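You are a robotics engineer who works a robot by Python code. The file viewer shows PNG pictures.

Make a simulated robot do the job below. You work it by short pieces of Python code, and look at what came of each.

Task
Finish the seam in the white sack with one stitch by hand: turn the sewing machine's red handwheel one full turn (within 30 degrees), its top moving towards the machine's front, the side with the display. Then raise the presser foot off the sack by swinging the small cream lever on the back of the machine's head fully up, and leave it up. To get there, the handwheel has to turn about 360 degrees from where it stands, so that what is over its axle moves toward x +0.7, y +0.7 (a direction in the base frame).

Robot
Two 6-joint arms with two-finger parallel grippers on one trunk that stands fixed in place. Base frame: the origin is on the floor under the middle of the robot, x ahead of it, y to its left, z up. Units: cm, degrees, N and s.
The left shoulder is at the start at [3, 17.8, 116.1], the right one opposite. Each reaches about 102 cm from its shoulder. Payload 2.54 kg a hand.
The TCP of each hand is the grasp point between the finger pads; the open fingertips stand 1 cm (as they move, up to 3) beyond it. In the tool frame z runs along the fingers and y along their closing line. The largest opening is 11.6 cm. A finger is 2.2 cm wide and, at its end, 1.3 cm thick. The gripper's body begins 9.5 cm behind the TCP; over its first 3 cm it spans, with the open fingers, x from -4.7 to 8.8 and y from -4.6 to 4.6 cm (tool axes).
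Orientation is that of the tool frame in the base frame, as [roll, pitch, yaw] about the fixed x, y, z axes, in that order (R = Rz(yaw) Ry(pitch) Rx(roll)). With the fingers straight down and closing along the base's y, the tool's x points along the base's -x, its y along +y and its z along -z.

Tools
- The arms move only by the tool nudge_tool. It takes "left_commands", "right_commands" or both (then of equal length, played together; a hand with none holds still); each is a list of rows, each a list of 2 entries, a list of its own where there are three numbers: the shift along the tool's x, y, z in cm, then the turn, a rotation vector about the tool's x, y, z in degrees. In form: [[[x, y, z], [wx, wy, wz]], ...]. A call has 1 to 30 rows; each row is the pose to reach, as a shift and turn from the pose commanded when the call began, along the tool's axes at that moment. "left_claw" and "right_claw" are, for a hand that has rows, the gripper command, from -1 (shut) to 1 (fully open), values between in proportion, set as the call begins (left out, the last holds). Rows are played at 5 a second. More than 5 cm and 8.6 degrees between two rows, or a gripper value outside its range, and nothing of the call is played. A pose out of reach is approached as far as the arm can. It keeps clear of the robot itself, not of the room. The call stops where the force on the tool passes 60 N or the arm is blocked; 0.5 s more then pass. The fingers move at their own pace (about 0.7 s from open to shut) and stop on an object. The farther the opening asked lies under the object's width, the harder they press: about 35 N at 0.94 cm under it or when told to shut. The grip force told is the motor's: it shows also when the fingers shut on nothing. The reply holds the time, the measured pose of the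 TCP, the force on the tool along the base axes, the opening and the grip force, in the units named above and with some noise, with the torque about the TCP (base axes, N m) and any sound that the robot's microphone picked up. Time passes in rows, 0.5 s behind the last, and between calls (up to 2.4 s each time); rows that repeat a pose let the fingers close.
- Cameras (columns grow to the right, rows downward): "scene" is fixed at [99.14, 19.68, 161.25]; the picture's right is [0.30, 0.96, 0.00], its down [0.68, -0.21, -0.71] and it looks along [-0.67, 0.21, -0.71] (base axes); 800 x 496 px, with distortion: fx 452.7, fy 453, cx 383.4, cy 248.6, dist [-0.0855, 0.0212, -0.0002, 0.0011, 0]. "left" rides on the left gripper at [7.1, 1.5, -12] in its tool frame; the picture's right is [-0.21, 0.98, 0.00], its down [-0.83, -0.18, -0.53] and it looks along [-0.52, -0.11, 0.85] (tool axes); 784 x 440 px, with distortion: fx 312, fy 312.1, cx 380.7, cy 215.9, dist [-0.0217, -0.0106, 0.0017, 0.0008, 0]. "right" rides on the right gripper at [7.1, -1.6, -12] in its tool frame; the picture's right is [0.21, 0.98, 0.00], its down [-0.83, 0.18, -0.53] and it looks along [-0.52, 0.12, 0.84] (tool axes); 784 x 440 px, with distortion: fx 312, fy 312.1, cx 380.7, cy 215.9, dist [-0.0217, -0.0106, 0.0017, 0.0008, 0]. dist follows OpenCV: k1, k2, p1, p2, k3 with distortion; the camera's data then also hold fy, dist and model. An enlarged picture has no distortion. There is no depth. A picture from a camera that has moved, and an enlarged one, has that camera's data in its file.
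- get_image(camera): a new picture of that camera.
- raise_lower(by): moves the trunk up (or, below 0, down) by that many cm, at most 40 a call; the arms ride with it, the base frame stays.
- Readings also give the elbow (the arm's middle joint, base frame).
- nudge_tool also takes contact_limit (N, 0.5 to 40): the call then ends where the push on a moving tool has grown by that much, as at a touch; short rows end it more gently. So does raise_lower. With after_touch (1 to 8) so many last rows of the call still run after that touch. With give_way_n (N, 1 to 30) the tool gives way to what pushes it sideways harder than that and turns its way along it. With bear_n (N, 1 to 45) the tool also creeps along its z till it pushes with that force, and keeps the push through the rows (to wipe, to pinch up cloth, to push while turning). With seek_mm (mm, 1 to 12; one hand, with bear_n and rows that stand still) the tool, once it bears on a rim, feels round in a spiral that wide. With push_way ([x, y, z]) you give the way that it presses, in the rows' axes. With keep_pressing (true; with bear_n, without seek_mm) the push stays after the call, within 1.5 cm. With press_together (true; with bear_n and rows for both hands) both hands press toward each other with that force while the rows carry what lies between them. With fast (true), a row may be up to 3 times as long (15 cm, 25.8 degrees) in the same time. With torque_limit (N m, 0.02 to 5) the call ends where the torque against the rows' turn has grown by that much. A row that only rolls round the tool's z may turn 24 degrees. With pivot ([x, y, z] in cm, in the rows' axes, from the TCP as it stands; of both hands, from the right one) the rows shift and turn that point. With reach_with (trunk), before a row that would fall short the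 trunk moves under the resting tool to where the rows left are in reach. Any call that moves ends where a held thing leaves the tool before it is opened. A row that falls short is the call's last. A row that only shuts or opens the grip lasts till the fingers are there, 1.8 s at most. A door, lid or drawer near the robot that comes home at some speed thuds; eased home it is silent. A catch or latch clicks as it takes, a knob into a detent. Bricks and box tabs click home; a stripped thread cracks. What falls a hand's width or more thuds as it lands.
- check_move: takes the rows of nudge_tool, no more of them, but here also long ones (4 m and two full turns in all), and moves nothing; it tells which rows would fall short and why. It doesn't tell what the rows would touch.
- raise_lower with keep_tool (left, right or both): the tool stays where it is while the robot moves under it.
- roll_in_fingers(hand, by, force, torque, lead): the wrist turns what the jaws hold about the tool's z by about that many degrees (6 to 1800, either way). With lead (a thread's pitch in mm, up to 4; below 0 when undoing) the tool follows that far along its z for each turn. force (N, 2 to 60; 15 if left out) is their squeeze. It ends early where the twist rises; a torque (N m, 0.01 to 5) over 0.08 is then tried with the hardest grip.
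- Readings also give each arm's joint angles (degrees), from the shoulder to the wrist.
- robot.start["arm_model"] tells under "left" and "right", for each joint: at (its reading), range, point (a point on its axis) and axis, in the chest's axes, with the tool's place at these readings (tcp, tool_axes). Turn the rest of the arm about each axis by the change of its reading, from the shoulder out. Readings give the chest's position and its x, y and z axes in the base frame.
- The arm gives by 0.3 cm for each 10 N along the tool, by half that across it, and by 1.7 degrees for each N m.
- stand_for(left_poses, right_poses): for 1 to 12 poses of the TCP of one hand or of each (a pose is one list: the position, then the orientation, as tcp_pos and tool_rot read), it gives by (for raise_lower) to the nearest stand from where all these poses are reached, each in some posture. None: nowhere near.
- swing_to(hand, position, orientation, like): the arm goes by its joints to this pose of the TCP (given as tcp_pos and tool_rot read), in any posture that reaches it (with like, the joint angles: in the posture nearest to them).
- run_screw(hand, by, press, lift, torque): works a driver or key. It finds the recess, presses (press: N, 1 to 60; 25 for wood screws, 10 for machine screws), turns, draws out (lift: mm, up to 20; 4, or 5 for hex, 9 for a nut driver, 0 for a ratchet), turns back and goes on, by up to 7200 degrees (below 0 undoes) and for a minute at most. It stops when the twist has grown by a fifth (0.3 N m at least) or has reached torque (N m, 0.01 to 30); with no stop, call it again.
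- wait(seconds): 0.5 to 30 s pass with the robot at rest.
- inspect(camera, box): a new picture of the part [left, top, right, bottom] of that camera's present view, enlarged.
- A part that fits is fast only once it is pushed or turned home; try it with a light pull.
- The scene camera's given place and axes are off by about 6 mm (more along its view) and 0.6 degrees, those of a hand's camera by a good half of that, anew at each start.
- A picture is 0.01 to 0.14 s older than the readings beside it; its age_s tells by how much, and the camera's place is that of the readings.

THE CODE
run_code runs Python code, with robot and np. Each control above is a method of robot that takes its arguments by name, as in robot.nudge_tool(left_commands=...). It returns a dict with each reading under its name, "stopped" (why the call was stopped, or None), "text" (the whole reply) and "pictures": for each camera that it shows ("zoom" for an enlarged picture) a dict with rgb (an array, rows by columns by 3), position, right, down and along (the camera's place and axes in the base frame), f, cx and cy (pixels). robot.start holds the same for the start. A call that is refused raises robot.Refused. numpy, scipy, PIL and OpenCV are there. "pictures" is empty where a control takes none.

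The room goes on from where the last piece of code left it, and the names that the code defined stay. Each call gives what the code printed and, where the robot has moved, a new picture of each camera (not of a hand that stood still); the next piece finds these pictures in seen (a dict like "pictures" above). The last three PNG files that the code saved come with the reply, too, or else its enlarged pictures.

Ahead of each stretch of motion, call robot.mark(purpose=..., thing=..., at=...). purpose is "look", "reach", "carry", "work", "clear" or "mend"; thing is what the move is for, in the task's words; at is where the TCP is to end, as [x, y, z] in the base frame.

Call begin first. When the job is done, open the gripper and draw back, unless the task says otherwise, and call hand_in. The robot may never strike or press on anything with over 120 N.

Request:
begin()

```text
The code runs in /workdir/runs/start0.
time_s: 0.0
left_tcp_pos: [14.87, 53.24, 124.41]
left_tool_rot: [-180.0, -0.1, -180.0]
left_contact_force: [0.4, -0.8, -0.1]
left_torque: [0.01, 0.02, 0.02]
left_width: 11.62
left_finger_force: 0.0
left_joint angles: [71.7, -8.9, 0.0, 93.3, 0.0, 90.0, -71.7]
left_elbow: [1.3, 12.61, 150.82]
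right_tcp_pos: [48.59, 5.88, 114.37]
right_tool_rot: [-179.9, -0.1, -180.0]
right_contact_force: [0.6, -0.2, 0.3]
right_torque: [0.01, 0.0, 0.03]
right_width: 11.62
right_finger_force: 0.0
right_joint angles: [-27.3, 17.0, 0.0, 109.4, 0.0, 90.0, 27.3]
right_elbow: [12.01, -13.17, 149.69]
trunk travel left (down, up): [-20.8, 33.2]
chest position: [0.1, 0.25, 115.97]
chest axes: [[1.0, 0.0, -0.0017], [0.0, 1.0, -0.0013], [0.0017, 0.0013, 1.0]]
at 0 s; pictures: scene, right, left
```

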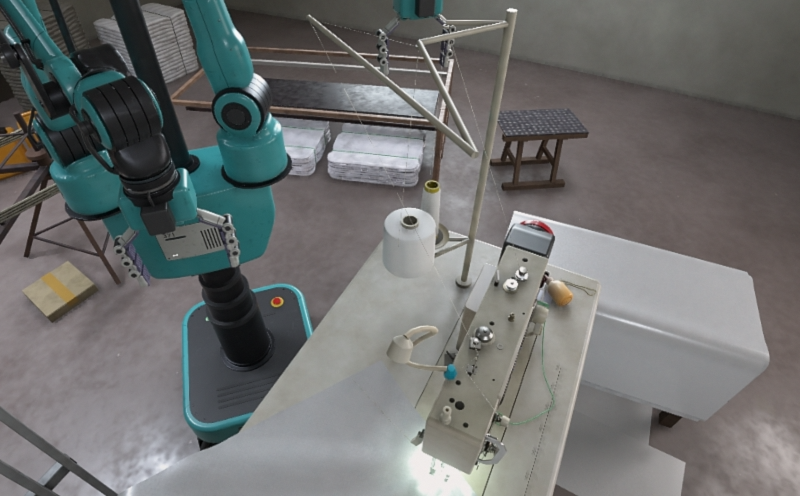

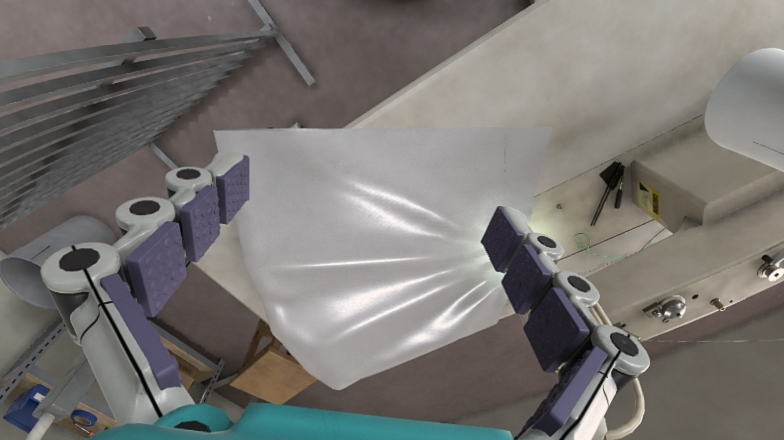

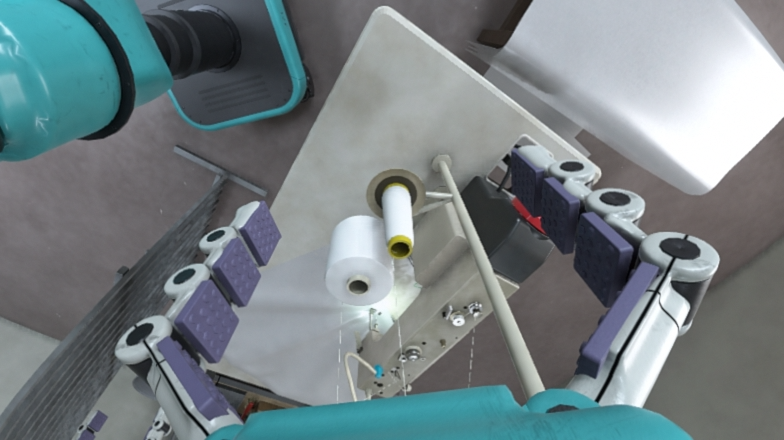

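```python
import pprint
from PIL import Image
for k,v in robot.start.items():
    if k=='pictures':
        for c,p in v.items():
            print(c,{a:b for a,b in p.items() if a!='rgb'})
    elif k!='text': print(k, v)
r=robot.inspect(camera='scene',box=[470,190,610,300]); Image.fromarray(r['pictures']['zoom']['rgb']).save('a.png'); Z={'s1':r['pictures']['zoom']}
print({a:b for a,b in r['pictures']['zoom'].items() if a!='rgb'}, r['pictures']['zoom']['rgb'].shape)
r=robot.inspect(camera='scene',box=[370,310,570,496]); Image.fromarray(r['pictures']['zoom']['rgb']).save('b.png'); Z['s2']=r['pictures']['zoom']
r=robot.inspect(camera='left',box=[440,140,600,300]); Image.fromarray(r['pictures']['zoom']['rgb']).save('c.png'); Z['l1']=r['pictures']['zoom']
```

```text
stopped None
time_s 0.0
left_tcp_pos [14.87, 53.24, 124.41]
left_tool_rot [-180.0, -0.1, -180.0]
left_contact_force [0.4, -0.8, -0.1]
left_torque [0.01, 0.02, 0.02]
left_width 11.62
left_finger_force 0.0
left_joint angles [71.7, -8.9, 0.0, 93.3, 0.0, 90.0, -71.7]
left_elbow [1.3, 12.61, 150.82]
right_tcp_pos [48.59, 5.88, 114.37]
right_tool_rot [-179.9, -0.1, -180.0]
right_contact_force [0.6, -0.2, 0.3]
right_torque [0.01, 0.0, 0.03]
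right_width 11.62
right_finger_force 0.0
right_joint angles [-27.3, 17.0, 0.0, 109.4, 0.0, 90.0, 27.3]
right_elbow [12.01, -13.17, 149.69]
trunk travel left (down, up) [-20.8, 33.2]
chest position [0.1, 0.25, 115.97]
chest axes [[1.0, 0.0, -0.0017], [0.0, 1.0, -0.0013], [0.0017, 0.0013, 1.0]]
scene {'position': array([ 99.14,  19.68, 161.25]), 'right': array([0.2953, 0.9554, 0.    ]), 'down': array([ 0.6763, -0.209 , -0.7064]), 'along': array([-0.6749,  0.2086, -0.7078]), 'f': 452.7, 'cx': 383.4, 'cy': 248.6, 'fy': 453.0, 'dist': array([-0.0855,  0.0212, -0.0002,  0.0011,  0.    ]), 'model': 'radial', 'age_s': 0.134}
right {'position': array([ 41.69,   4.43, 126.28]), 'right': array([-0.2151,  0.9766, -0.001 ]), 'down': array([0.8267, 0.1826, 0.5322]), 'along': array([ 0.52  ,  0.1137, -0.8465]), 'f': 312.0, 'cx': 380.7, 'cy': 215.9, 'fy': 312.1, 'dist': array([-0.0217, -0.0106,  0.0017,  0.0008,  0.    ]), 'model': 'radial', 'age_s': 0.115}
left {'position': array([  7.79,  54.69, 136.51]), 'right': array([ 0.2154,  0.9765, -0.0018]), 'down': array([ 0.8271, -0.1815,  0.532 ]), 'along': array([ 0.5192, -0.1161, -0.8468]), 'f': 312.0, 'cx': 380.7, 'cy': 215.9, 'fy': 312.1, 'dist': array([-0.0217, -0.0106,  0.0017,  0.0008,  0.    ]), 'model': 'radial', 'age_s': 0.112}
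arm_model {'left': {'at': [71.74, -8.94, 0.0, 93.27, 0.03, 89.97, -71.74], 'range': [[-129.0, 129.0], [-52.0, 84.0], [0.0, 0.0], [28.0, 167.0], [-164.0, 164.0], [-115.0, 115.0], [-172.0, 172.0]], 'point': [[2.83, 17.68, -16.22], [2.8, 17.66, 0.16], [2.27, 16.08, 10.64], [1.02, 12.4, 35.08], [11.24, 43.35, 33.28], [14.37, 52.85, 33.3], [14.38, 52.86, 26.8]], 'axis': [[-0.0017, -0.0013, 1.0], [0.0, 0.0, 0.0], [0.0, 0.0, 0.0], [0.0, 0.0, 0.0], [-0.3133, -0.9497, -0.0018], [-0.9497, 0.3133, -0.0017], [-0.0023, -0.0017, 1.0]], 'slides': [False, False, False, False, False, False, False], 'tcp': [14.43, 52.89, 8.8], 'tool_axes': [[-1.0, 0.0, -0.0023], [0.0, 1.0, 0.0017], [0.0023, 0.0017, -1.0]]}, 'right': {'at': [-27.31, 17.03, 0.0, 109.42, -0.01, 89.95, 27.31], 'range': [[-129.0, 129.0], [-52.0, 84.0], [0.0, 0.0], [28.0, 167.0], [-164.0, 164.0], [-115.0, 115.0], [-172.0, 172.0]], 'point': [[2.83, -17.94, -16.26], [2.8, -17.96, 0.11], [5.55, -16.55, 10.26], [11.95, -13.26, 33.94], [39.32, 0.88, 23.15], [48.2, 5.47, 23.18], [48.22, 5.48, 16.68]], 'axis': [[0.0017, 0.0013, -1.0], [0.0, 0.0, 0.0], [0.0, 0.0, 0.0], [0.0, 0.0, 0.0], [0.8886, 0.4588, 0.0021], [-0.4588, 0.8886, 0.0003], [0.0024, 0.0016, -1.0]], 'slides': [False, False, False, False, False, False, False], 'tcp': [48.26, 5.5, -1.32], 'tool_axes': [[-1.0, 0.0001, -0.0024], [0.0001, 1.0, 0.0016], [0.0024, 0.0016, -1.0]]}}
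{'position': array([ 99.14,  19.68, 161.25]), 'right': array([0.2953, 0.9554, 0.    ]), 'down': array([ 0.6763, -0.209 , -0.7064]), 'along': array([-0.6749,  0.2086, -0.7078]), 'f': 2013.8, 'cx': -307.7, 'cy': 265.7, 'age_s': 0.134} (499, 800, 3)
at 0 s; pictures: a.png, b.png, c.png
```

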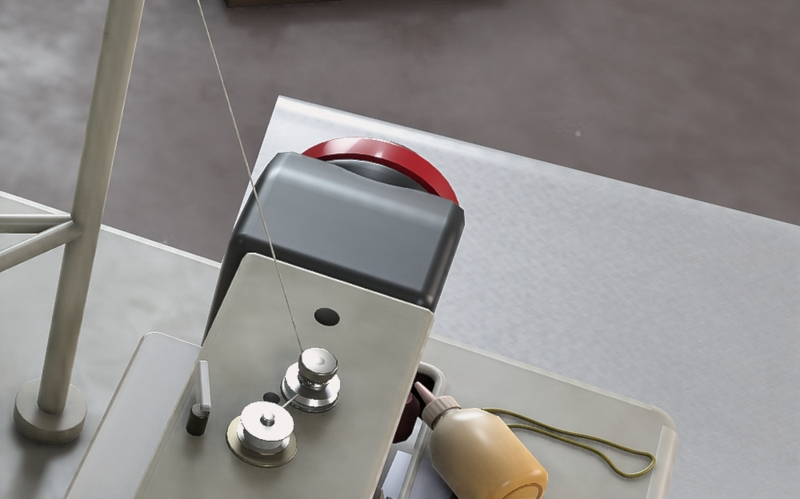

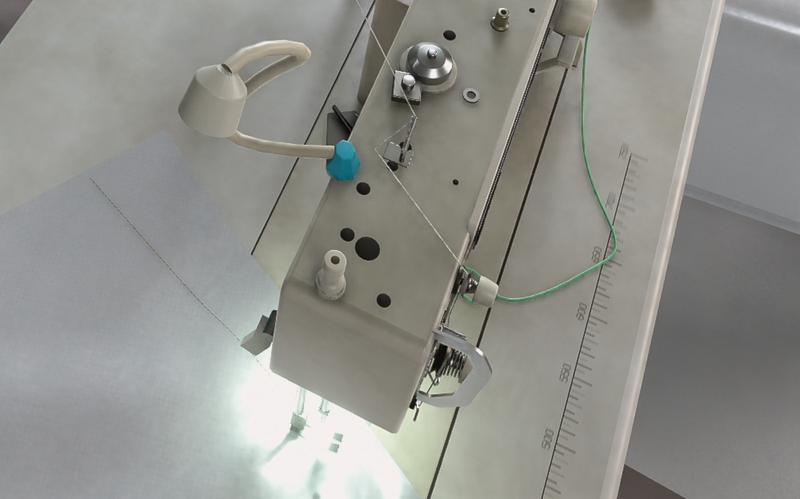

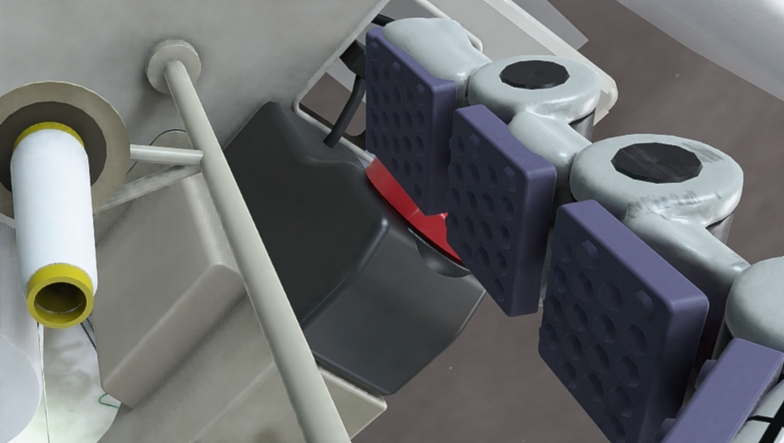

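```python
import cv2
from scipy.spatial.transform import Rotation as Rot
P0=robot.start['pictures']
def ray(p,u,v):
    if 'dist' in p and p.get('dist') is not None:
        K=np.array([[p['f'],0,p['cx']],[0,p.get('fy',p['f']),p['cy']],[0,0,1]])
        x,y=cv2.undistortPoints(np.array([[[u,v]]],float),K,np.array(p['dist'],float))[0,0]
    else:
        x=(u-p['cx'])/p['f']; y=(v-p['cy'])/p.get('fy',p['f'])
    d=x*np.array(p['right'])+y*np.array(p['down'])+np.array(p['along'])
    return np.array(p['position'],float), d/np.linalg.norm(d)
def proj(p,X):
    X=np.atleast_2d(np.array(X,float))-np.array(p['position'])
    c=np.stack([X@np.array(p['right']),X@np.array(p['down']),X@np.array(p['along'])],1)
    K=np.array([[p['f'],0,p['cx']],[0,p.get('fy',p['f']),p['cy']],[0,0,1]],float)
    d=np.array(p['dist'],float) if p.get('dist') is not None else np.zeros(5)
    return cv2.projectPoints(c,np.zeros(3),np.zeros(3),K,d)[0][:,0]
def tri(*obs):
    A=np.zeros((3,3));b=np.zeros(3);rs=[]
    for p,u,v in obs:
        o,d=ray(p,u,v);M=np.eye(3)-np.outer(d,d);A+=M;b+=M@o;rs.append((o,M))
    X=np.linalg.solve(A,b)
    return X.round(2),[round(float(np.linalg.norm(M@(X-o))),2) for o,M in rs]
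def onz(p,u,v,z):
    o,d=ray(p,u,v);return (o+d*(z-o[2])/d[2]).round(2)
def zoom(cam,box,key,fn=None):
    r=robot.inspect(camera=cam,box=box);Z[key]=r['pictures']['zoom']
    Image.fromarray(Z[key]['rgb']).save(fn or key+'.png');return Z[key]
print('post base',tri((Z['s1'],50,408),(Z['l1'],174,66)))
print('corner top front',tri((Z['s1'],433,313),(Z['l1'],386,404)))
print('guard front',tri((Z['s1'],463,210),(Z['l1'],485,290)))
print('guard back',tri((Z['s1'],280,155),(Z['l1'],385,220)))
print('cone',tri((P0['scene'],432,186),(P0['left'],400,247)))
print('big cone',tri((P0['scene'],410,220),(P0['left'],357,286)))
print('table corner',tri((P0['scene'],599,283),(P0['left'],601,174)))
zoom('scene',[290,0,540,170],'s3'); zoom('left',[310,270,470,400],'l2'); zoom('scene',[395,405,475,475],'s4')
```

```text
post base (array([34.65, 61.04, 76.15]), [0.51, 0.51])
corner top front (array([50.56, 69.12, 97.44]), [0.44, 0.44])
guard front (array([43.91, 75.28, 95.94]), [0.44, 0.44])
guard back (array([37.66, 69.32, 95.7 ]), [0.62, 0.62])
cone (array([ 31.7 ,  51.35, 105.37]), [0.48, 0.48])
big cone (array([ 38.62,  44.03, 103.84]), [0.3, 0.3])
table corner (array([44.84, 94.51, 75.11]), [0.58, 0.58])
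at 0 s; pictures: s3.png, l2.png, s4.png
```

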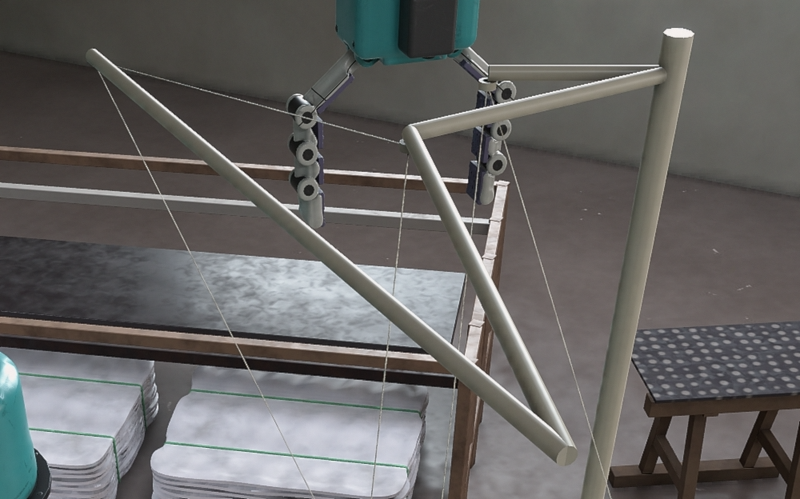

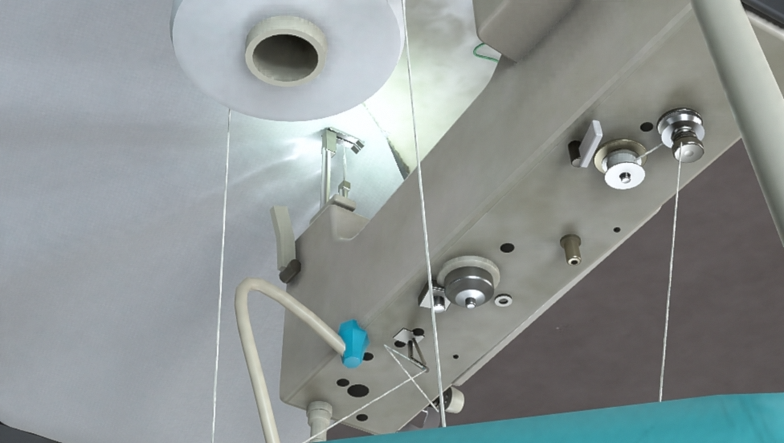

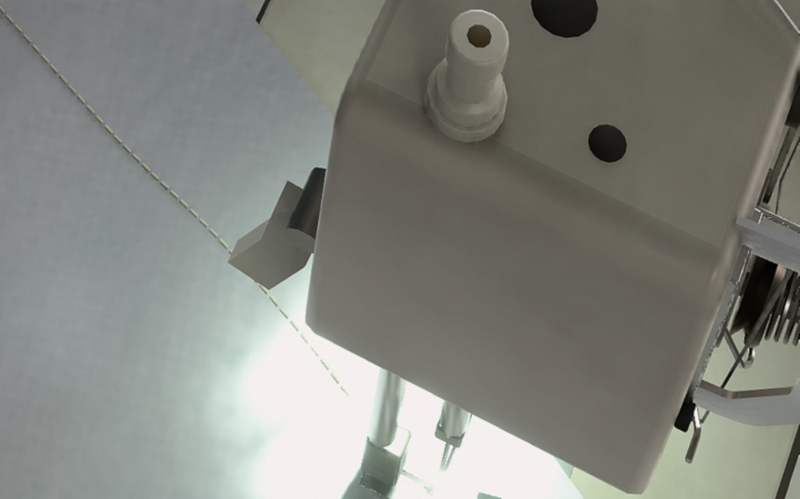

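```python
zoom('left',[350,320,395,365],'l3'); zoom('right',[560,180,784,400],'r1'); zoom('scene',[500,205,570,255],'s5')
print('bobbin',tri((Z['s1'],268,418),(Z['l2'],625,180)))
print('tension',tri((Z['s1'],319,360),(Z['l2'],688,152)))
print('dome',tri((Z['s2'],431,50),(Z['l2'],471,303)))
print('hole big',tri((Z['s2'],367,248),(Z['l2'],358,391)))
print('hole2',tri((Z['s2'],347,234),(Z['l2'],343,383)))
print('hole3',tri((Z['s2'],383,300),(Z['l2'],362,418)))
print('hole4',tri((Z['s2'],449,35),(Z['l2'],507,247)))
print('hole5',tri((Z['s1'],271,397),(Z['l2'],647,127)))
print('pivot',tri((Z['s4'],306,198),(Z['l2'],290,271)))
```

```text
bobbin (array([55.34, 58.  , 99.46]), [0.44, 0.44])
tension (array([53.38, 61.31, 99.82]), [0.42, 0.42])
dome (array([ 63.45,  48.44, 100.05]), [0.4, 0.4])
hole big (array([73.73, 39.57, 98.49]), [0.33, 0.33])
hole2 (array([72.63, 38.82, 98.49]), [0.34, 0.34])
hole3 (array([76.77, 39.16, 98.57]), [0.34, 0.34])
hole4 (array([61.57, 51.02, 98.1 ]), [0.4, 0.4])
hole5 (array([53.28, 59.62, 97.96]), [0.46, 0.46])
pivot (array([72.81, 34.66, 89.74]), [0.41, 0.41])
at 0 s; pictures: l3.png, r1.png, s5.png
```

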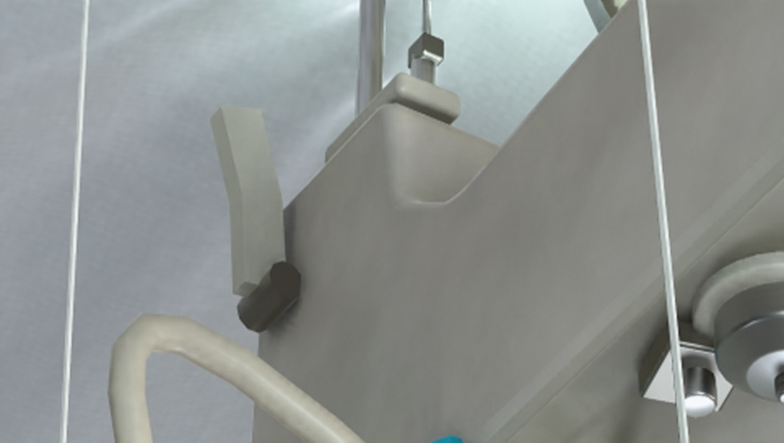

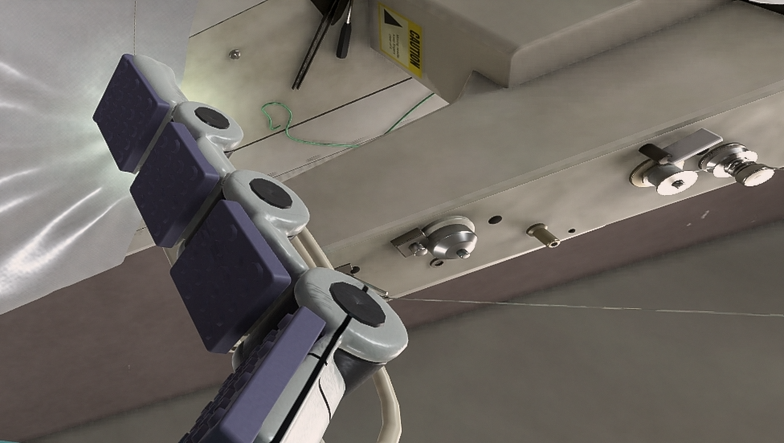

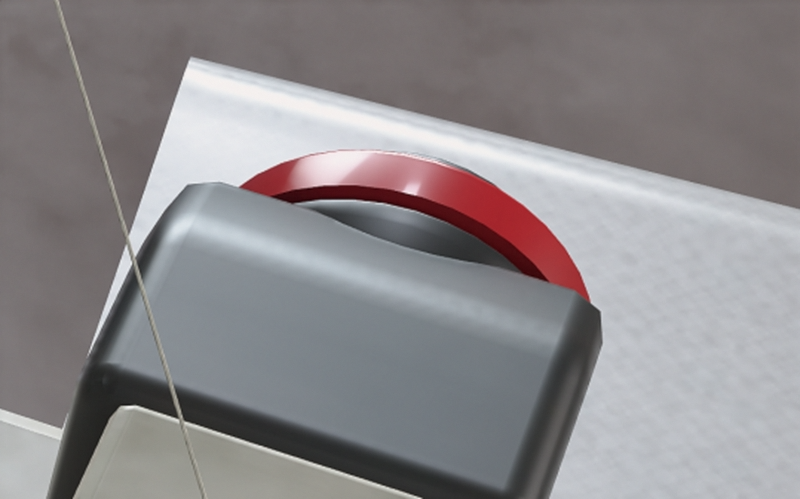

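```python
def dirz(p,a,b,z):
    A=onz(p,*a,z);B=onz(p,*b,z);d=B-A;return A,B,round(float(np.degrees(np.arctan2(d[1],d[0]))),2)
print(dirz(Z['s2'],(428,497),(566,70),76))
print(dirz(Z['s2'],(603,497),(722,2),76))
print(dirz(Z['s2'],(252,253),(374,2),76))
print(dirz(P0['scene'],(243,428),(383,240),76))
print(dirz(P0['left'],(272,203),(374,12),76))
print(dirz(P0['left'],(392,8),(598,165),76))
print(dirz(P0['right'],(345,127),(535,4),76))
print(dirz(Z['s1'],(247,253),(433,313),97.6))
print('bobbin',tri((Z['s1'],268,418),(Z['l2'],625,180),(Z['r1'],679,184)))
print('tension',tri((Z['s1'],319,360),(Z['l2'],688,152),(Z['r1'],759,177)))
print('dome',tri((Z['s2'],431,50),(Z['l2'],471,303),(Z['r1'],464,255)))
print('hole4',tri((Z['s2'],449,35),(Z['l2'],507,247),(Z['r1'],495,219)))
print('hole4',tri((Z['l2'],507,247),(Z['r1'],495,219)))
print('hole4',tri((Z['s2'],449,35),(Z['r1'],495,219)))
zoom('left',[495,180,565,250],'l4'); zoom('scene',[360,150,640,420],'s6');zoom('left',[300,140,620,420],'l5')
```

```text
(array([81.68, 43.02, 76.  ]), array([54.72, 69.44, 76.  ]), 135.58)
(array([85.11, 54.14, 76.  ]), array([52.43, 86.95, 76.  ]), 134.89)
(array([62.28, 37.64, 76.  ]), array([43.03, 56.52, 76.  ]), 135.56)
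(array([56.7,  4.3, 76. ]), array([14.67, 45.67, 76.  ]), 135.45)
(array([36.32, 23.33, 76.  ]), array([ 6.07, 53.82, 76.  ]), 134.77)
(array([ 6.15, 56.81, 76.  ]), array([42.27, 93.67, 76.  ]), 45.58)
(array([57.21,  1.88, 76.  ]), array([34.89, 24.27, 76.  ]), 134.91)
(array([45.04, 62.49, 97.6 ]), array([50.78, 68.45, 97.6 ]), 46.08)
bobbin (array([55.51, 57.97, 99.6 ]), [0.51, 0.43, 0.25])
tension (array([ 53.6 ,  61.27, 100.03]), [0.53, 0.43, 0.36])
dome (array([ 63.72,  48.36, 100.23]), [0.47, 0.47, 0.35])
hole4 (array([61.74, 50.99, 98.28]), [0.47, 0.41, 0.28])
hole4 (array([62.05, 51.4 , 98.11]), [0.14, 0.14])
hole4 (array([61.78, 50.4 , 98.71]), [0.13, 0.13])
at 0 s; pictures: l4.png, s6.png, l5.png
```

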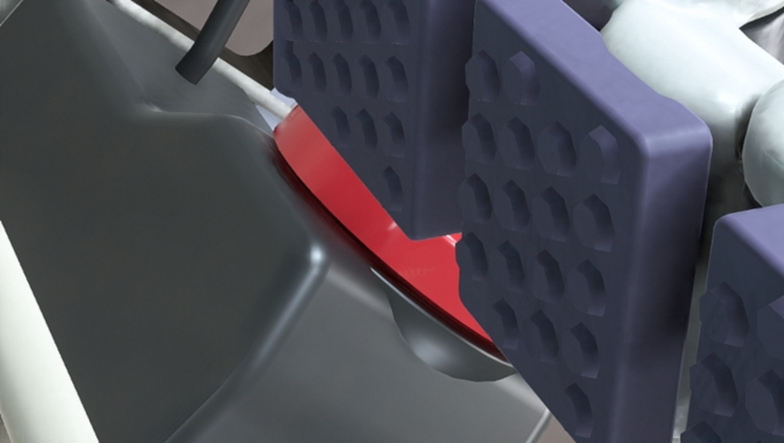

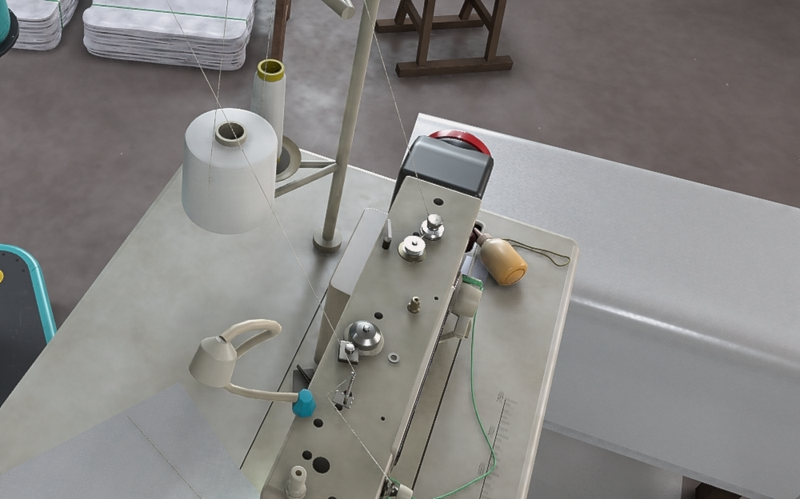

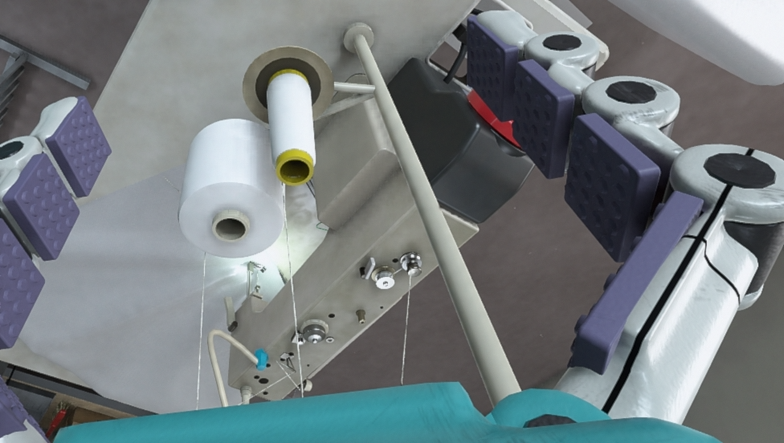

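```python
from scipy.optimize import least_squares
az=np.radians(135.3); A=np.array([np.cos(az),np.sin(az),0]); F=np.array([np.sin(az),-np.cos(az),0]); UP=np.array([0,0,1.])
def M(X): X=np.array(X,float); return np.array([X@A,X@F,X[2]]).round(2)
def W(a,f,z): return a*A+f*F+z*UP
def ona(p,u,v,a):
    o,d=ray(p,u,v);return o+d*(a-o@A)/(d@A)
near_s=[(275,195),(330,185),(375,186),(420,195),(470,213),(510,238),(545,265)]
far_s=[(245,185),(290,160),(345,149),(400,153),(450,166),(500,188),(545,225),(578,268),(589,298)]
near_l=[(274,135),(287,165),(320,203),(365,247),(420,291),(470,328)]
def res(x):
    a,f,z,R,w=x;o=[]
    for p,pts,aa in((Z['s5'],near_s,a),(Z['s5'],far_s,a+w),(Z['l4'],near_l,a)):
        for u,v in pts:
            t=np.linspace(0,2*np.pi,1500)
            C=W(aa,f,z)+R*(np.outer(np.sin(t),F)+np.outer(np.cos(t),UP))
            o.append(np.min(np.linalg.norm(proj(p,C)-[u,v],axis=1)))
    return o
print(M([39.3,73.7,91.5]))
s=least_squares(res,[23.5,80,91.5,4.3,1.3],diff_step=1e-4);print(s.x,np.round(s.fun,1),W(*s.x[:3]))
for n,X in dict(post=[34.65,61.04,76.15],gf=[43.91,75.28,95.94],gb=[37.66,69.32,95.7],corner=[44.84,94.51,75.11],pivot=[72.81,34.66,89.74],cone=[31.7,51.35,105.37],big=[38.62,44.03,103.84]).items(): print(n,M(X))
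print('white table',tri((P0['scene'],515,211),(P0['left'],468,45)),tri((P0['scene'],769,358),(P0['left'],705,193)))
# post top
o,d=ray(Z['s3'],678,34);t=np.linalg.lstsq(d[:2,None],np.array([34.65,61.04])-o[:2],rcond=None)[0];print('post top',o+d*t)
```

```text
[23.91 80.03 91.5 ]
[22.87287296 79.98940016 92.03266049  4.24214187  1.22960903] [ 0.9  1.5  2.1  2.6  1.2  0.8  3.8  3.8  2.9  1.6  1.   1.9  0.7  1.8
  0.1  0.2 12.1  3.5  0.7  2.1  3.2  8. ] [40.00609429 72.94508122 92.03266049]
post [18.31 67.76 76.15]
gf [21.74 84.4  95.94]
gb [21.99 75.76 95.7 ]
corner [34.61 98.72 75.11]
pivot [-27.37  75.85  89.74]
cone [ 13.59  58.8  105.37]
big [  3.52  58.46 103.84]
white table (array([17.29, 74.58, 80.4 ]), [7.68, 7.68]) (array([ 70.88, 142.07,  54.57]), [0.21, 0.21])
post top [ 34.28117809  60.45330847 139.09455017]
at 0 s; pictures: none, as the robot has not moved
```

```python
AM=robot.start['arm_model']
def unit(v): v=np.array(v,float); return v/np.linalg.norm(v)
L1,L2,L3,L4=35.36,32.64,10.0,24.5
def ik(hand,p,R,cz=115.97):
    sh=np.array([2.9,17.9 if hand=='left' else -17.7,cz+0.15])
    z=R[:,2]; w=np.array(p)-L4*z; d=w-sh
    q1=np.arctan2(d[1],d[0]); r=np.hypot(d[0],d[1])-L3; h=d[2]; D=np.hypot(r,h)
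    if D>L1+L2: return None
    b=np.arctan2(r,h); q2=b-np.arccos((L1**2+D**2-L2**2)/(2*L1*D)); q4=b+np.arccos((L2**2+D**2-L1**2)/(2*L2*D))
    e=np.array([np.cos(q1),np.sin(q1),0]); n=np.array([-np.sin(q1),np.cos(q1),0])
    q6=np.arccos(z@e)
    # roll of the wrist about +e, from tool down
    q5=np.arctan2(z@n,-z[2])
    ax=Rot.from_rotvec(e*q5).apply(n)
    # angle of tool y from the pitch axis about -z
    q7=np.arctan2(np.cross(ax,R[:,1])@(-z),ax@R[:,1])
    s=1 if hand=='left' else -1
    el=sh+L1*(np.sin(q2)*e+np.cos(q2)*UP)
    return dict(q=np.degrees([s*q1,q2,0,q4,-s*q5,q6,s*q7]).round(1),D=round(D,1),w=w.round(1),el=el.round(1))
def RM(e): return Rot.from_euler('xyz',e,degrees=True).as_matrix()
def EU(R): return Rot.from_matrix(R).as_euler('xyz',degrees=True)
for h in('left','right'): print(ik(h,robot.start[h+'_tcp_pos'],RM(robot.start[h+'_tool_rot'])),robot.start[h+'_joint angles'])
C=W(23.6,80,92)
def wheelR(th,ph,sg=1):
    th,ph=np.radians([th,ph]); rad=np.sin(th)*F+np.cos(th)*UP
    z=-(np.cos(ph)*A+np.sin(ph)*rad); x=sg*(np.sin(ph)*A-np.cos(ph)*rad)
    return np.stack([x,np.cross(z,x),z],1)
for cz in (116,108,100):
  for ph in (0,15,25,35,45):
    print('cz',cz,'ph',ph)
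    for th in ((-180,-160,-135,-90,-45,-20,0,20) if ph else (0,)):
        k=ik('left',C,wheelR(th,ph),cz); print('   ',th,None if k is None else (k['q'].tolist(),k['D'],k['w'].tolist()))
```

```text
132.4, 90.0, 107.0, 180.0], np.float64(64.1), [18.2, 85.6, 92.0])
    -45 ([76.5, 89.1, 0.0, 128.2, 78.8, 110.1, -139.9], np.float64(64.1), [19.5, 86.9, 96.5])
    -20 ([75.5, 91.3, 0.0, 122.1, 74.5, 114.2, -117.1], np.float64(65.6), [21.2, 88.6, 98.0])
    0 ([74.7, 97.3, 0.0, 114.1, 72.9, 118.3, -98.3], np.float64(67.3), [22.7, 90.1, 98.3])
    20 None
cz 116 ph 25
    -180 None
    -160 None
    -135 ([76.6, 104.6, 0.0, 133.7, 107.8, 102.5, 141.8], np.float64(65.8), [18.6, 83.9, 84.7])
    -90 ([78.0, 87.2, 0.0, 142.4, 90.0, 97.7, -180.0], np.float64(60.3), [16.4, 81.7, 92.0])
    -45 ([76.6, 79.7, 0.0, 135.1, 72.2, 102.5, -141.8], np.float64(60.2), [18.6, 83.9, 99.3])
    -20 ([75.1, 81.6, 0.0, 126.9, 65.2, 108.9, -120.4], np.float64(62.7), [21.2, 86.6, 101.7])
    0 ([73.7, 87.6, 0.0, 117.9, 62.1, 115.5, -102.9], np.float64(65.6), [23.7, 89.1, 102.4])
    20 None
cz 116 ph 35
    -180 None
    -160 None
    -135 ([76.2, 103.7, 0.0, 141.9, 114.0, 94.2, 142.5], np.float64(64.3), [18.2, 80.5, 82.1])
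    -90 ([78.2, 82.9, 0.0, 150.9, 90.0, 87.9, -180.0], np.float64(56.4), [15.3, 77.6, 92.0])
    -45 ([76.2, 72.0, 0.0, 140.3, 66.0, 94.2, -142.5], np.float64(56.3), [18.2, 80.5, 101.9])
    -20 ([74.0, 73.5, 0.0, 130.0, 56.4, 102.8, -122.3], np.float64(59.9), [21.9, 84.2, 105.2])
    0 ([72.2, 80.1, 0.0, 119.7, 51.9, 111.8, -106.2], np.float64(64.0), [25.2, 87.6, 106.1])
    20 None
cz 116 ph 45
    -180 None
    -160 None
    -135 ([75.1, 103.7, 0.0, 149.2, 120.1, 85.3, 142.0], np.float64(62.7), [18.6, 76.9, 79.8])
    -90 ([77.7, 79.9, 0.0, 158.6, 90.0, 77.4, -180.0], np.float64(52.6), [15.0, 73.3, 92.0])
    -45 ([75.1, 65.4, 0.0, 144.6, 59.9, 85.3, -142.0], np.float64(52.5), [18.6, 76.9, 104.2])
    -20 ([72.4, 66.6, 0.0, 132.2, 48.1, 96.2, -122.7], np.float64(57.2), [23.0, 81.4, 108.3])
    0 ([70.3, 73.7, 0.0, 120.8, 42.2, 107.4, -108.2], np.float64(62.3), [27.2, 85.6, 109.3])
    20 ([68.4, 92.9, 0.0, 100.8, 39.9, 120.0, -93.7], np.float64(67.8), [31.4, 89.9, 108.3])
cz 108 ph 0
    0 ([75.2, 95.7, 0.0, 112.8, 90.0, 119.9, -90.0], np.float64(67.3), [22.1, 90.7, 92.0])
cz 108 ph 15
    -180 None
    -160 ([75.5, 98.8, 0.0, 120.8, 105.5, 114.2, 117.1], np.float64(66.8), [21.2, 88.6, 86.0])
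    -135 ([76.5, 90.7, 0.0, 128.2, 101.2, 110.1, 139.9], np.float64(64.4), [19.5, 86.9, 87.5])
    -90 ([77.3, 81.1, 0.0, 131.4, 90.0, 107.0, 180.0], np.float64(61.6), [18.2, 85.6, 92.0])
    -45 ([76.5, 77.8, 0.0, 125.9, 78.8, 110.1, -139.9], np.float64(62.1), [19.5, 86.9, 96.5])
    -20 ([75.5, 79.8, 0.0, 120.3, 74.5, 114.2, -117.1], np.float64(63.8), [21.2, 88.6, 98.0])
    0 ([74.7, 84.0, 0.0, 114.5, 72.9, 118.3, -98.3], np.float64(65.6), [22.7, 90.1, 98.3])
    20 ([73.9, 92.3, 0.0, 105.6, 73.2, 122.7, -78.6], np.float64(67.5), [24.2, 91.7, 98.0])
cz 108 ph 25
    -180 None
    -160 ([75.1, 100.7, 0.0, 126.2, 114.8, 108.9, 120.4], np.float64(66.3), [21.2, 86.6, 82.3])
    -135 ([76.6, 89.6, 0.0, 136.5, 107.8, 102.5, 141.8], np.float64(62.4), [18.6, 83.9, 84.7])
    -90 ([78.0, 75.5, 0.0, 139.9, 90.0, 97.7, -180.0], np.float64(57.6), [16.4, 81.7, 92.0])
    -45 ([76.6, 69.3, 0.0, 130.7, 72.2, 102.5, -141.8], np.float64(58.5), [18.6, 83.9, 99.3])
    -20 ([75.1, 71.6, 0.0, 122.6, 65.2, 108.9, -120.4], np.float64(61.4), [21.2, 86.6, 101.7])
    0 ([73.7, 77.3, 0.0, 114.6, 62.1, 115.5, -102.9], np.float64(64.4), [23.7, 89.1, 102.4])
    20 ([72.5, 89.5, 0.0, 101.9, 61.8, 122.8, -84.3], np.float64(67.6), [26.2, 91.6, 101.7])
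cz 108 ph 35
    -180 None
    -160 ([74.0, 102.5, 0.0, 131.6, 123.6, 102.8, 122.3], np.float64(65.8), [21.9, 84.2, 78.8])
    -135 ([76.2, 89.4, 0.0, 144.2, 114.0, 94.2, 142.5], np.float64(60.4), [18.2, 80.5, 82.1])
    -90 ([78.2, 71.2, 0.0, 147.6, 90.0, 87.9, -180.0], np.float64(53.5), [15.3, 77.6, 92.0])
    -45 ([76.2, 61.9, 0.0, 134.5, 66.0, 94.2, -142.5], np.float64(54.8), [18.2, 80.5, 101.9])
    -20 ([74.0, 64.3, 0.0, 124.0, 56.4, 102.8, -122.3], np.float64(59.0), [21.9, 84.2, 105.2])
    0 ([72.2, 71.2, 0.0, 114.5, 51.9, 111.8, -106.2], np.float64(63.2), [25.2, 87.6, 106.1])
    20 ([70.6, 86.2, 0.0, 99.4, 50.6, 121.8, -89.5], np.float64(67.6), [28.6, 91.0, 105.2])
cz 108 ph 45
    -180 None
    -160 ([72.4, 104.2, 0.0, 136.8, 131.9, 96.2, 122.7], np.float64(65.3), [23.0, 81.4, 75.7])
    -135 ([75.1, 89.7, 0.0, 151.2, 120.1, 85.3, 142.0], np.float64(58.4), [18.6, 76.9, 79.8])
    -90 ([77.7, 67.8, 0.0, 154.6, 90.0, 77.4, -180.0], np.float64(49.5), [15.0, 73.3, 92.0])
    -45 ([75.1, 55.2, 0.0, 137.5, 59.9, 85.3, -142.0], np.float64(51.2), [18.6, 76.9, 104.2])
    -20 ([72.4, 57.8, 0.0, 125.0, 48.1, 96.2, -122.7], np.float64(56.6), [23.0, 81.4, 108.3])
    0 ([70.3, 65.6, 0.0, 114.3, 42.2, 107.4, -108.2], np.float64(62.0), [27.2, 85.6, 109.3])
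    20 ([68.4, 82.5, 0.0, 97.9, 39.9, 120.0, -93.7], np.float64(67.4), [31.4, 89.9, 108.3])
cz 100 ph 0
    0 ([75.2, 83.1, 0.0, 112.4, 90.0, 119.9, -90.0], np.float64(65.8), [22.1, 90.7, 92.0])
cz 100 ph 15
    -180 ([74.7, 90.9, 0.0, 115.3, 107.1, 118.3, 98.3], np.float64(66.5), [22.7, 90.1, 85.7])
    -160 ([75.5, 85.0, 0.0, 121.7, 105.5, 114.2, 117.1], np.float64(64.5), [21.2, 88.6, 86.0])
    -135 ([76.5, 79.0, 0.0, 126.4, 101.2, 110.1, 139.9], np.float64(62.3), [19.5, 86.9, 87.5])
    -90 ([77.3, 70.9, 0.0, 127.2, 90.0, 107.0, 180.0], np.float64(60.0), [18.2, 85.6, 92.0])
    -45 ([76.5, 68.5, 0.0, 120.6, 78.8, 110.1, -139.9], np.float64(61.1), [19.5, 86.9, 96.5])
    -20 ([75.5, 70.9, 0.0, 115.0, 74.5, 114.2, -117.1], np.float64(63.0), [21.2, 88.6, 98.0])
    0 ([74.7, 74.9, 0.0, 109.7, 72.9, 118.3, -98.3], np.float64(64.9), [22.7, 90.1, 98.3])
    20 ([73.9, 81.5, 0.0, 103.1, 73.2, 122.7, -78.6], np.float64(66.8), [24.2, 91.7, 98.0])
cz 100 ph 25
    -180 ([73.7, 95.6, 0.0, 117.4, 117.9, 115.5, 102.9], np.float64(66.8), [23.7, 89.1, 81.6])
    -160 ([75.1, 86.5, 0.0, 127.8, 114.8, 108.9, 120.4], np.float64(63.6), [21.2, 86.6, 82.3])
    -135 ([76.6, 77.8, 0.0, 134.6, 107.8, 102.5, 141.8], np.float64(59.8), [18.6, 83.9, 84.7])
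    -90 ([78.0, 65.2, 0.0, 134.8, 90.0, 97.7, -180.0], np.float64(55.8), [16.4, 81.7, 92.0])
    -45 ([76.6, 60.5, 0.0, 124.0, 72.2, 102.5, -141.8], np.float64(57.8), [18.6, 83.9, 99.3])
    -20 ([75.1, 63.6, 0.0, 115.7, 65.2, 108.9, -120.4], np.float64(61.1), [21.2, 86.6, 101.7])
    0 ([73.7, 69.6, 0.0, 108.1, 62.1, 115.5, -102.9], np.float64(64.2), [23.7, 89.1, 102.4])
    20 ([72.5, 80.8, 0.0, 97.1, 61.8, 122.8, -84.3], np.float64(67.3), [26.2, 91.6, 101.7])
cz 100 ph 35
    -180 ([72.2, 99.7, 0.0, 119.8, 128.1, 111.8, 106.2], np.float64(67.0), [25.2, 87.6, 77.9])
    -160 ([74.0, 88.0, 0.0, 133.7, 123.6, 102.8, 122.3], np.float64(62.7), [21.9, 84.2, 78.8])
    -135 ([76.2, 77.4, 0.0, 142.3, 114.0, 94.2, 142.5], np.float64(57.4), [18.2, 80.5, 82.1])
    -90 ([78.2, 60.4, 0.0, 141.7, 90.0, 87.9, -180.0], np.float64(51.6), [15.3, 77.6, 92.0])
    -45 ([76.2, 53.1, 0.0, 126.6, 66.0, 94.2, -142.5], np.float64(54.5), [18.2, 80.5, 101.9])
    -20 ([74.0, 56.8, 0.0, 116.0, 56.4, 102.8, -122.3], np.float64(59.1), [21.9, 84.2, 105.2])
    0 ([72.2, 64.4, 0.0, 106.7, 51.9, 111.8, -106.2], np.float64(63.4), [25.2, 87.6, 106.1])
    20 ([70.6, 80.3, 0.0, 91.5, 50.6, 121.8, -89.5], np.float64(67.7), [28.6, 91.0, 105.2])
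cz 100 ph 45
    -180 ([70.3, 102.9, 0.0, 122.6, 137.8, 107.4, 108.2], np.float64(67.0), [27.2, 85.6, 74.7])
    -160 ([72.4, 89.5, 0.0, 139.3, 131.9, 96.2, 122.7], np.float64(61.7), [23.0, 81.4, 75.7])
    -135 ([75.1, 77.4, 0.0, 149.5, 120.1, 85.3, 142.0], np.float64(55.0), [18.6, 76.9, 79.8])
    -90 ([77.7, 56.4, 0.0, 148.0, 90.0, 77.4, -180.0], np.float64(47.4), [15.0, 73.3, 92.0])
    -45 ([75.1, 46.3, 0.0, 128.5, 59.9, 85.3, -142.0], np.float64(51.2), [18.6, 76.9, 104.2])
    -20 ([72.4, 50.6, 0.0, 116.0, 48.1, 96.2, -122.7], np.float64(57.2), [23.0, 81.4, 108.3])
    0 ([70.3, 59.6, 0.0, 105.5, 42.2, 107.4, -108.2], np.float64(62.6), [27.2, 85.6, 109.3])
    20 ([68.4, 79.7, 0.0, 86.8, 39.9, 120.0, -93.7], np.float64(67.9), [31.4, 89.9, 108.3])
at 0 s; pictures: none, as the robot has not moved
```

```python
def pose(p,R): return [float(x) for x in list(p)+list(EU(R))]
def wheelpose(th,ph=25,back=0,Cc=None):
    R=wheelR(th,ph,-1); return (C if Cc is None else Cc)-(1.2+back)*R[:,2],R
ps=[pose(*wheelpose(t)) for t in(-130,-100,-70,-40,-10)]+[pose(*wheelpose(-130,back=6))]
r=robot.stand_for(left_poses=ps);print(r['text'])
for t in(-130,-100,-70,-40,-10): print(t,ik('left',*wheelpose(t),102)['q'])
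print(ik('left',*wheelpose(-130,back=6),102)['q'])
print('blue',M(tri((Z['s2'],344,150),(Z['l2'],353,358))[0]))
print('lever tip',tri((Z['s4'],229,262),(Z['l3'],240,108)))
for uv in[(220,107),(262,108),(241,205),(279,200),(245,283),(283,262),(252,316),(286,277)]:
    print(uv,[M(ona(Z['l3'],*uv,a)) for a in(-28,-27)])
for uv in[(229,262),(268,289),(305,264),(316,238),(288,181),(302,188),(270,221),(238,240),(320,168),(297,229)]:
    print('s',uv,[M(ona(Z['s4'],*uv,a)) for a in(-28,-27)])
zoom('left',[325,335,405,410],'l6'); zoom('right',[560,280,700,440],'r2'); zoom('scene',[375,315,470,395],'s7')
```

```text
by: -20.0
-130 [ 77.9  79.8   0.  135.8 106.2 102.4 -33.7]
-100 [ 79.   70.4   0.  137.1  94.3  99.   -8.4]
-70 [ 78.8  64.    0.  132.2  81.6  99.7  16.8]
-40 [ 77.3  62.8   0.  123.5  70.5 104.4  42.1]
-10 [ 75.2  68.4   0.  112.5  63.2 112.8  67.9]
[ 82.5  84.3   0.  133.  106.5 106.9 -32.3]
blue [-20.    76.72  99.61]
lever tip (array([71.94, 33.54, 84.69]), [0.65, 0.65])
(220, 107) [array([-28.  ,  74.81,  84.3 ]), array([-27.  ,  74.31,  85.16])]
(262, 108) [array([-28.  ,  76.06,  83.82]), array([-27.  ,  75.54,  84.68])]
(241, 205) [array([-28.  ,  75.65,  86.94]), array([-27.  ,  75.14,  87.75])]
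(279, 200) [array([-28.  ,  76.74,  86.36]), array([-27.  ,  76.21,  87.18])]
(245, 283) [array([-28.  ,  75.93,  89.08]), array([-27.  ,  75.41,  89.86])]
(283, 262) [array([-28.  ,  76.97,  88.09]), array([-27.  ,  76.44,  88.88])]
(252, 316) [array([-28.  ,  76.19,  89.9 ]), array([-27.  ,  75.67,  90.67])]
(286, 277) [array([-28.  ,  77.09,  88.48]), array([-27.  ,  76.55,  89.27])]
s (229, 262) [array([-28.  ,  73.92,  85.15]), array([-27.  ,  73.58,  82.49])]
s (268, 289) [array([-28.  ,  75.  ,  84.76]), array([-27.  ,  74.69,  82.08])]
s (305, 264) [array([-28.  ,  75.82,  87.26]), array([-27.  ,  75.55,  84.68])]
s (316, 238) [array([-28.  ,  75.99,  88.99]), array([-27.  ,  75.72,  86.46])]
s (288, 181) [array([-28.  ,  75.13,  91.24]), array([-27.  ,  74.83,  88.79])]
s (302, 188) [array([-28.  ,  75.48,  91.24]), array([-27.  ,  75.2 ,  88.79])]
s (270, 221) [array([-28.  ,  74.83,  88.64]), array([-27.  ,  74.52,  86.1 ])]
s (238, 240) [array([-28.  ,  74.09,  86.68]), array([-27.  ,  73.76,  84.08])]
s (320, 168) [array([-28.  ,  75.83,  92.71]), array([-27.  ,  75.56,  90.32])]
s (297, 229) [array([-28.  ,  75.5 ,  88.95]), array([-27.  ,  75.22,  86.43])]
at 0 s; pictures: scene, l6.png, r2.png, s7.png
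```

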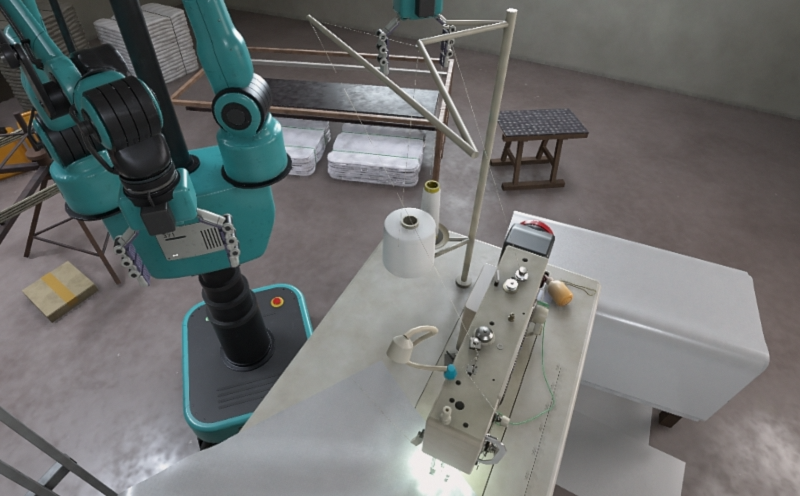

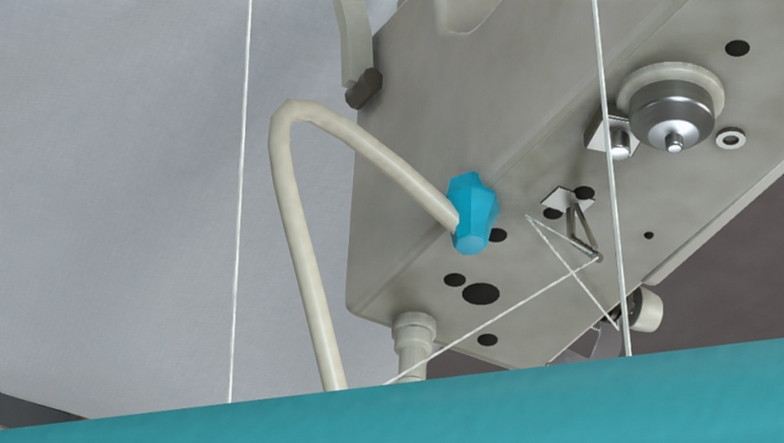

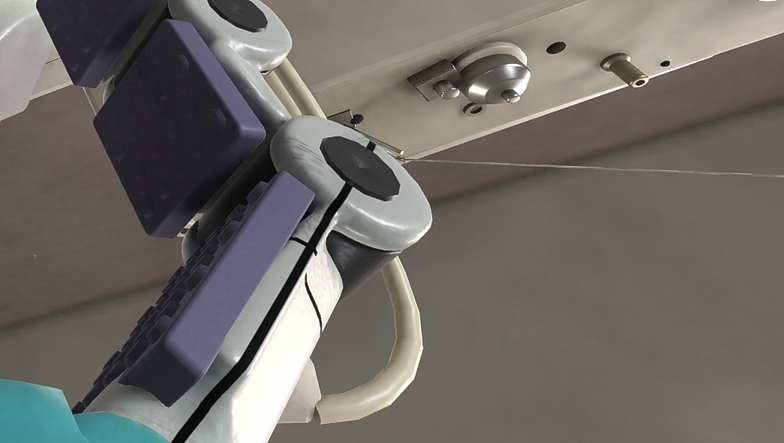

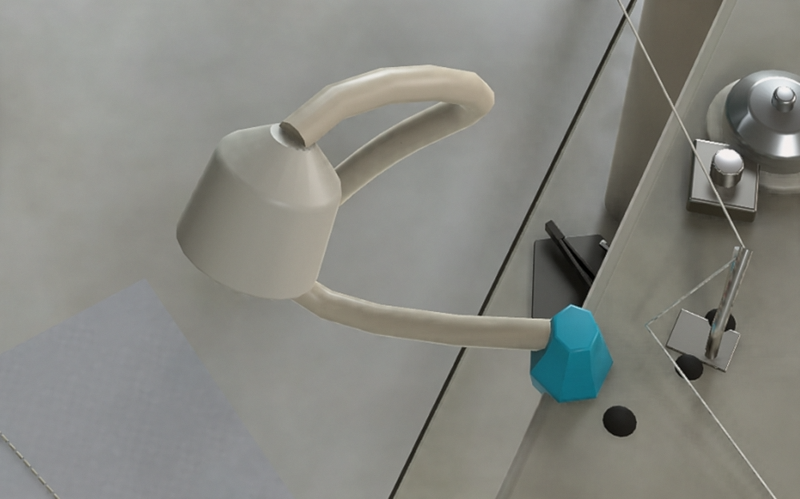

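```python
from scipy.spatial.transform import Slerp
print('lamp',M(tri((Z['s7'],290,133),(Z['r2'],318,410))[0]),M(tri((Z['s7'],305,290),(Z['l6'],290,110))[0]))
last=robot.start
def cur(h,r=None):
    r=r or last; return np.array(r[h+'_tcp_pos']),RM(r[h+'_tool_rot'])
def rows(p0,R0,poses):
    return [[[float(x) for x in R0.T@(p-p0)],[float(x) for x in Rot.from_matrix(R0.T@R).as_rotvec(degrees=True)]] for p,R in poses]
def show(r,h):
    p,R=cur(h,r); print(r['stopped'],'t',r['time_s'],'M',M(p),p,r[h+'_tool_rot'],'F',r[h+'_contact_force'],'T',r[h+'_torque'],'w',r[h+'_width'],r[h+'_finger_force'],'q',r[h+'_joint angles'],'chest',r['chest position'])
def steps(p0,R0,poses):
    L=[(p0,R0)]+list(poses)
    return max(np.linalg.norm(b[0]-a[0]) for a,b in zip(L,L[1:])),max(np.degrees(Rot.from_matrix(a[1].T@b[1]).magnitude()) for a,b in zip(L,L[1:]))
robot.mark(purpose='reach',thing='red handwheel',at=[14.9,53.2,106.4])
last=robot.raise_lower(by=-18); show(last,'left'); show(last,'right')
p0,R0=cur('left')
def bez(P,t):
    P=[np.array(x,float) for x in P]
    while len(P)>1: P=[a*(1-t)+b*t for a,b in zip(P,P[1:])]
    return P[0]
pe,Re=wheelpose(-130,back=5)
sl=Slerp([0,1],Rot.from_matrix([R0,Re]))
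ctrl=[p0,W(36,60,106),W(38,75,93),pe]
for t in np.linspace(0,1,11):
    p=bez(ctrl,t);R=sl(t).as_matrix();k=ik('left',p,R,last['chest position'][2])
    pts=np.array([p+R@np.array(v) for v in[(0,7.5,1),(0,-7.5,1),(8.8,4.6,-9.5),(8.8,-4.6,-9.5),(-4.7,4.6,-9.5),(-4.7,-4.6,-9.5),(9.5,5,-15),(9.5,-5,-15)]])
    print(round(t,1),M(p),k['q'],M(k['w']),'min a',(pts@A).min().round(1),'min z',pts[:,2].min().round(1))
```

```text
lamp [-26.55  71.18 113.15] [-20.68  69.59  96.87]
None t 2.7 M [ 26.87  48.18 106.51] [ 14.79  53.15 106.51] [-180.0, -0.1, -180.0] F [-0.5, 0.1, -0.9] T [0.0, -0.01, 0.03] w 11.62 0.1 q [71.7, -8.9, 0.0, 93.0, 0.0, 90.0, -71.7] chest [0.13, 0.27, 98.01]
None t 2.7 M [-30.48  38.19  96.5 ] [48.53  5.71 96.5 ] [-179.9, -0.1, -180.0] F [-0.4, -0.5, 1.0] T [0.01, -0.01, 0.03] w 11.62 0.1 q [-27.3, 16.9, 0.0, 109.2, 0.0, 90.0, 27.3] chest [0.13, 0.27, 98.01]
0.0 [ 26.87  48.18 106.51] [ 71.3  -8.7   0.   93.7  -0.1  90.  -71.3] [ 26.9   48.22 131.  ] min a 20.3 min z 105.5
0.1 [ 29.39  51.81 106.01] [ 77.9   1.4   0.   96.    9.5  94.6 -75.5] [ 33.89  51.3  130.1 ] min a 23.8 min z 104.1
0.2 [ 31.46  55.53 104.89] [ 82.2  11.9   0.   98.9  18.7 100.2 -76.6] [ 40.3   54.38 127.7 ] min a 25.8 min z 102.2
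0.3 [ 33.06  59.27 103.29] [ 85.   22.2   0.  102.   28.1 105.8 -75.1] [ 45.87  57.3  124.1 ] min a 27.5 min z 99.8
0.4 [ 34.17  62.92 101.36] [ 86.7  32.4   0.  105.3  38.  110.7 -71.4] [ 50.46  60.09 119.4 ] min a 28.9 min z 97.2
0.5 [34.76 66.4  99.23] [ 87.5  42.2   0.  108.6  48.8 114.5 -65.9] [ 53.98  62.65 113.9 ] min a 29.9 min z 94.4
0.6 [34.82 69.61 97.03] [ 87.7  51.5   0.  112.1  60.3 116.7 -59. ] [ 56.3  65.  107.9] min a 30.5 min z 91.8
0.7 [34.31 72.47 94.9 ] [ 87.2  60.1   0.  116.   72.4 117.  -51.4] [ 57.21  66.91 101.5 ] min a 30.7 min z 88.4
0.8 [33.22 74.88 92.98] [ 86.   67.5   0.  120.4  84.3 115.3 -44. ] [56.78 68.46 95.2 ] min a 30.5 min z 84.3
0.9 [31.53 76.75 91.41] [ 84.3  73.6   0.  125.7  95.8 111.6 -37.5] [54.86 69.51 89.1 ] min a 29.7 min z 80.1
1.0 [29.22 77.99 90.32] [ 81.8  77.9   0.  132.1 106.4 106.2 -32.6] [51.46 70.06 83.7 ] min a 28.3 min z 76.9
at 3 s; pictures: scene, right, left
```

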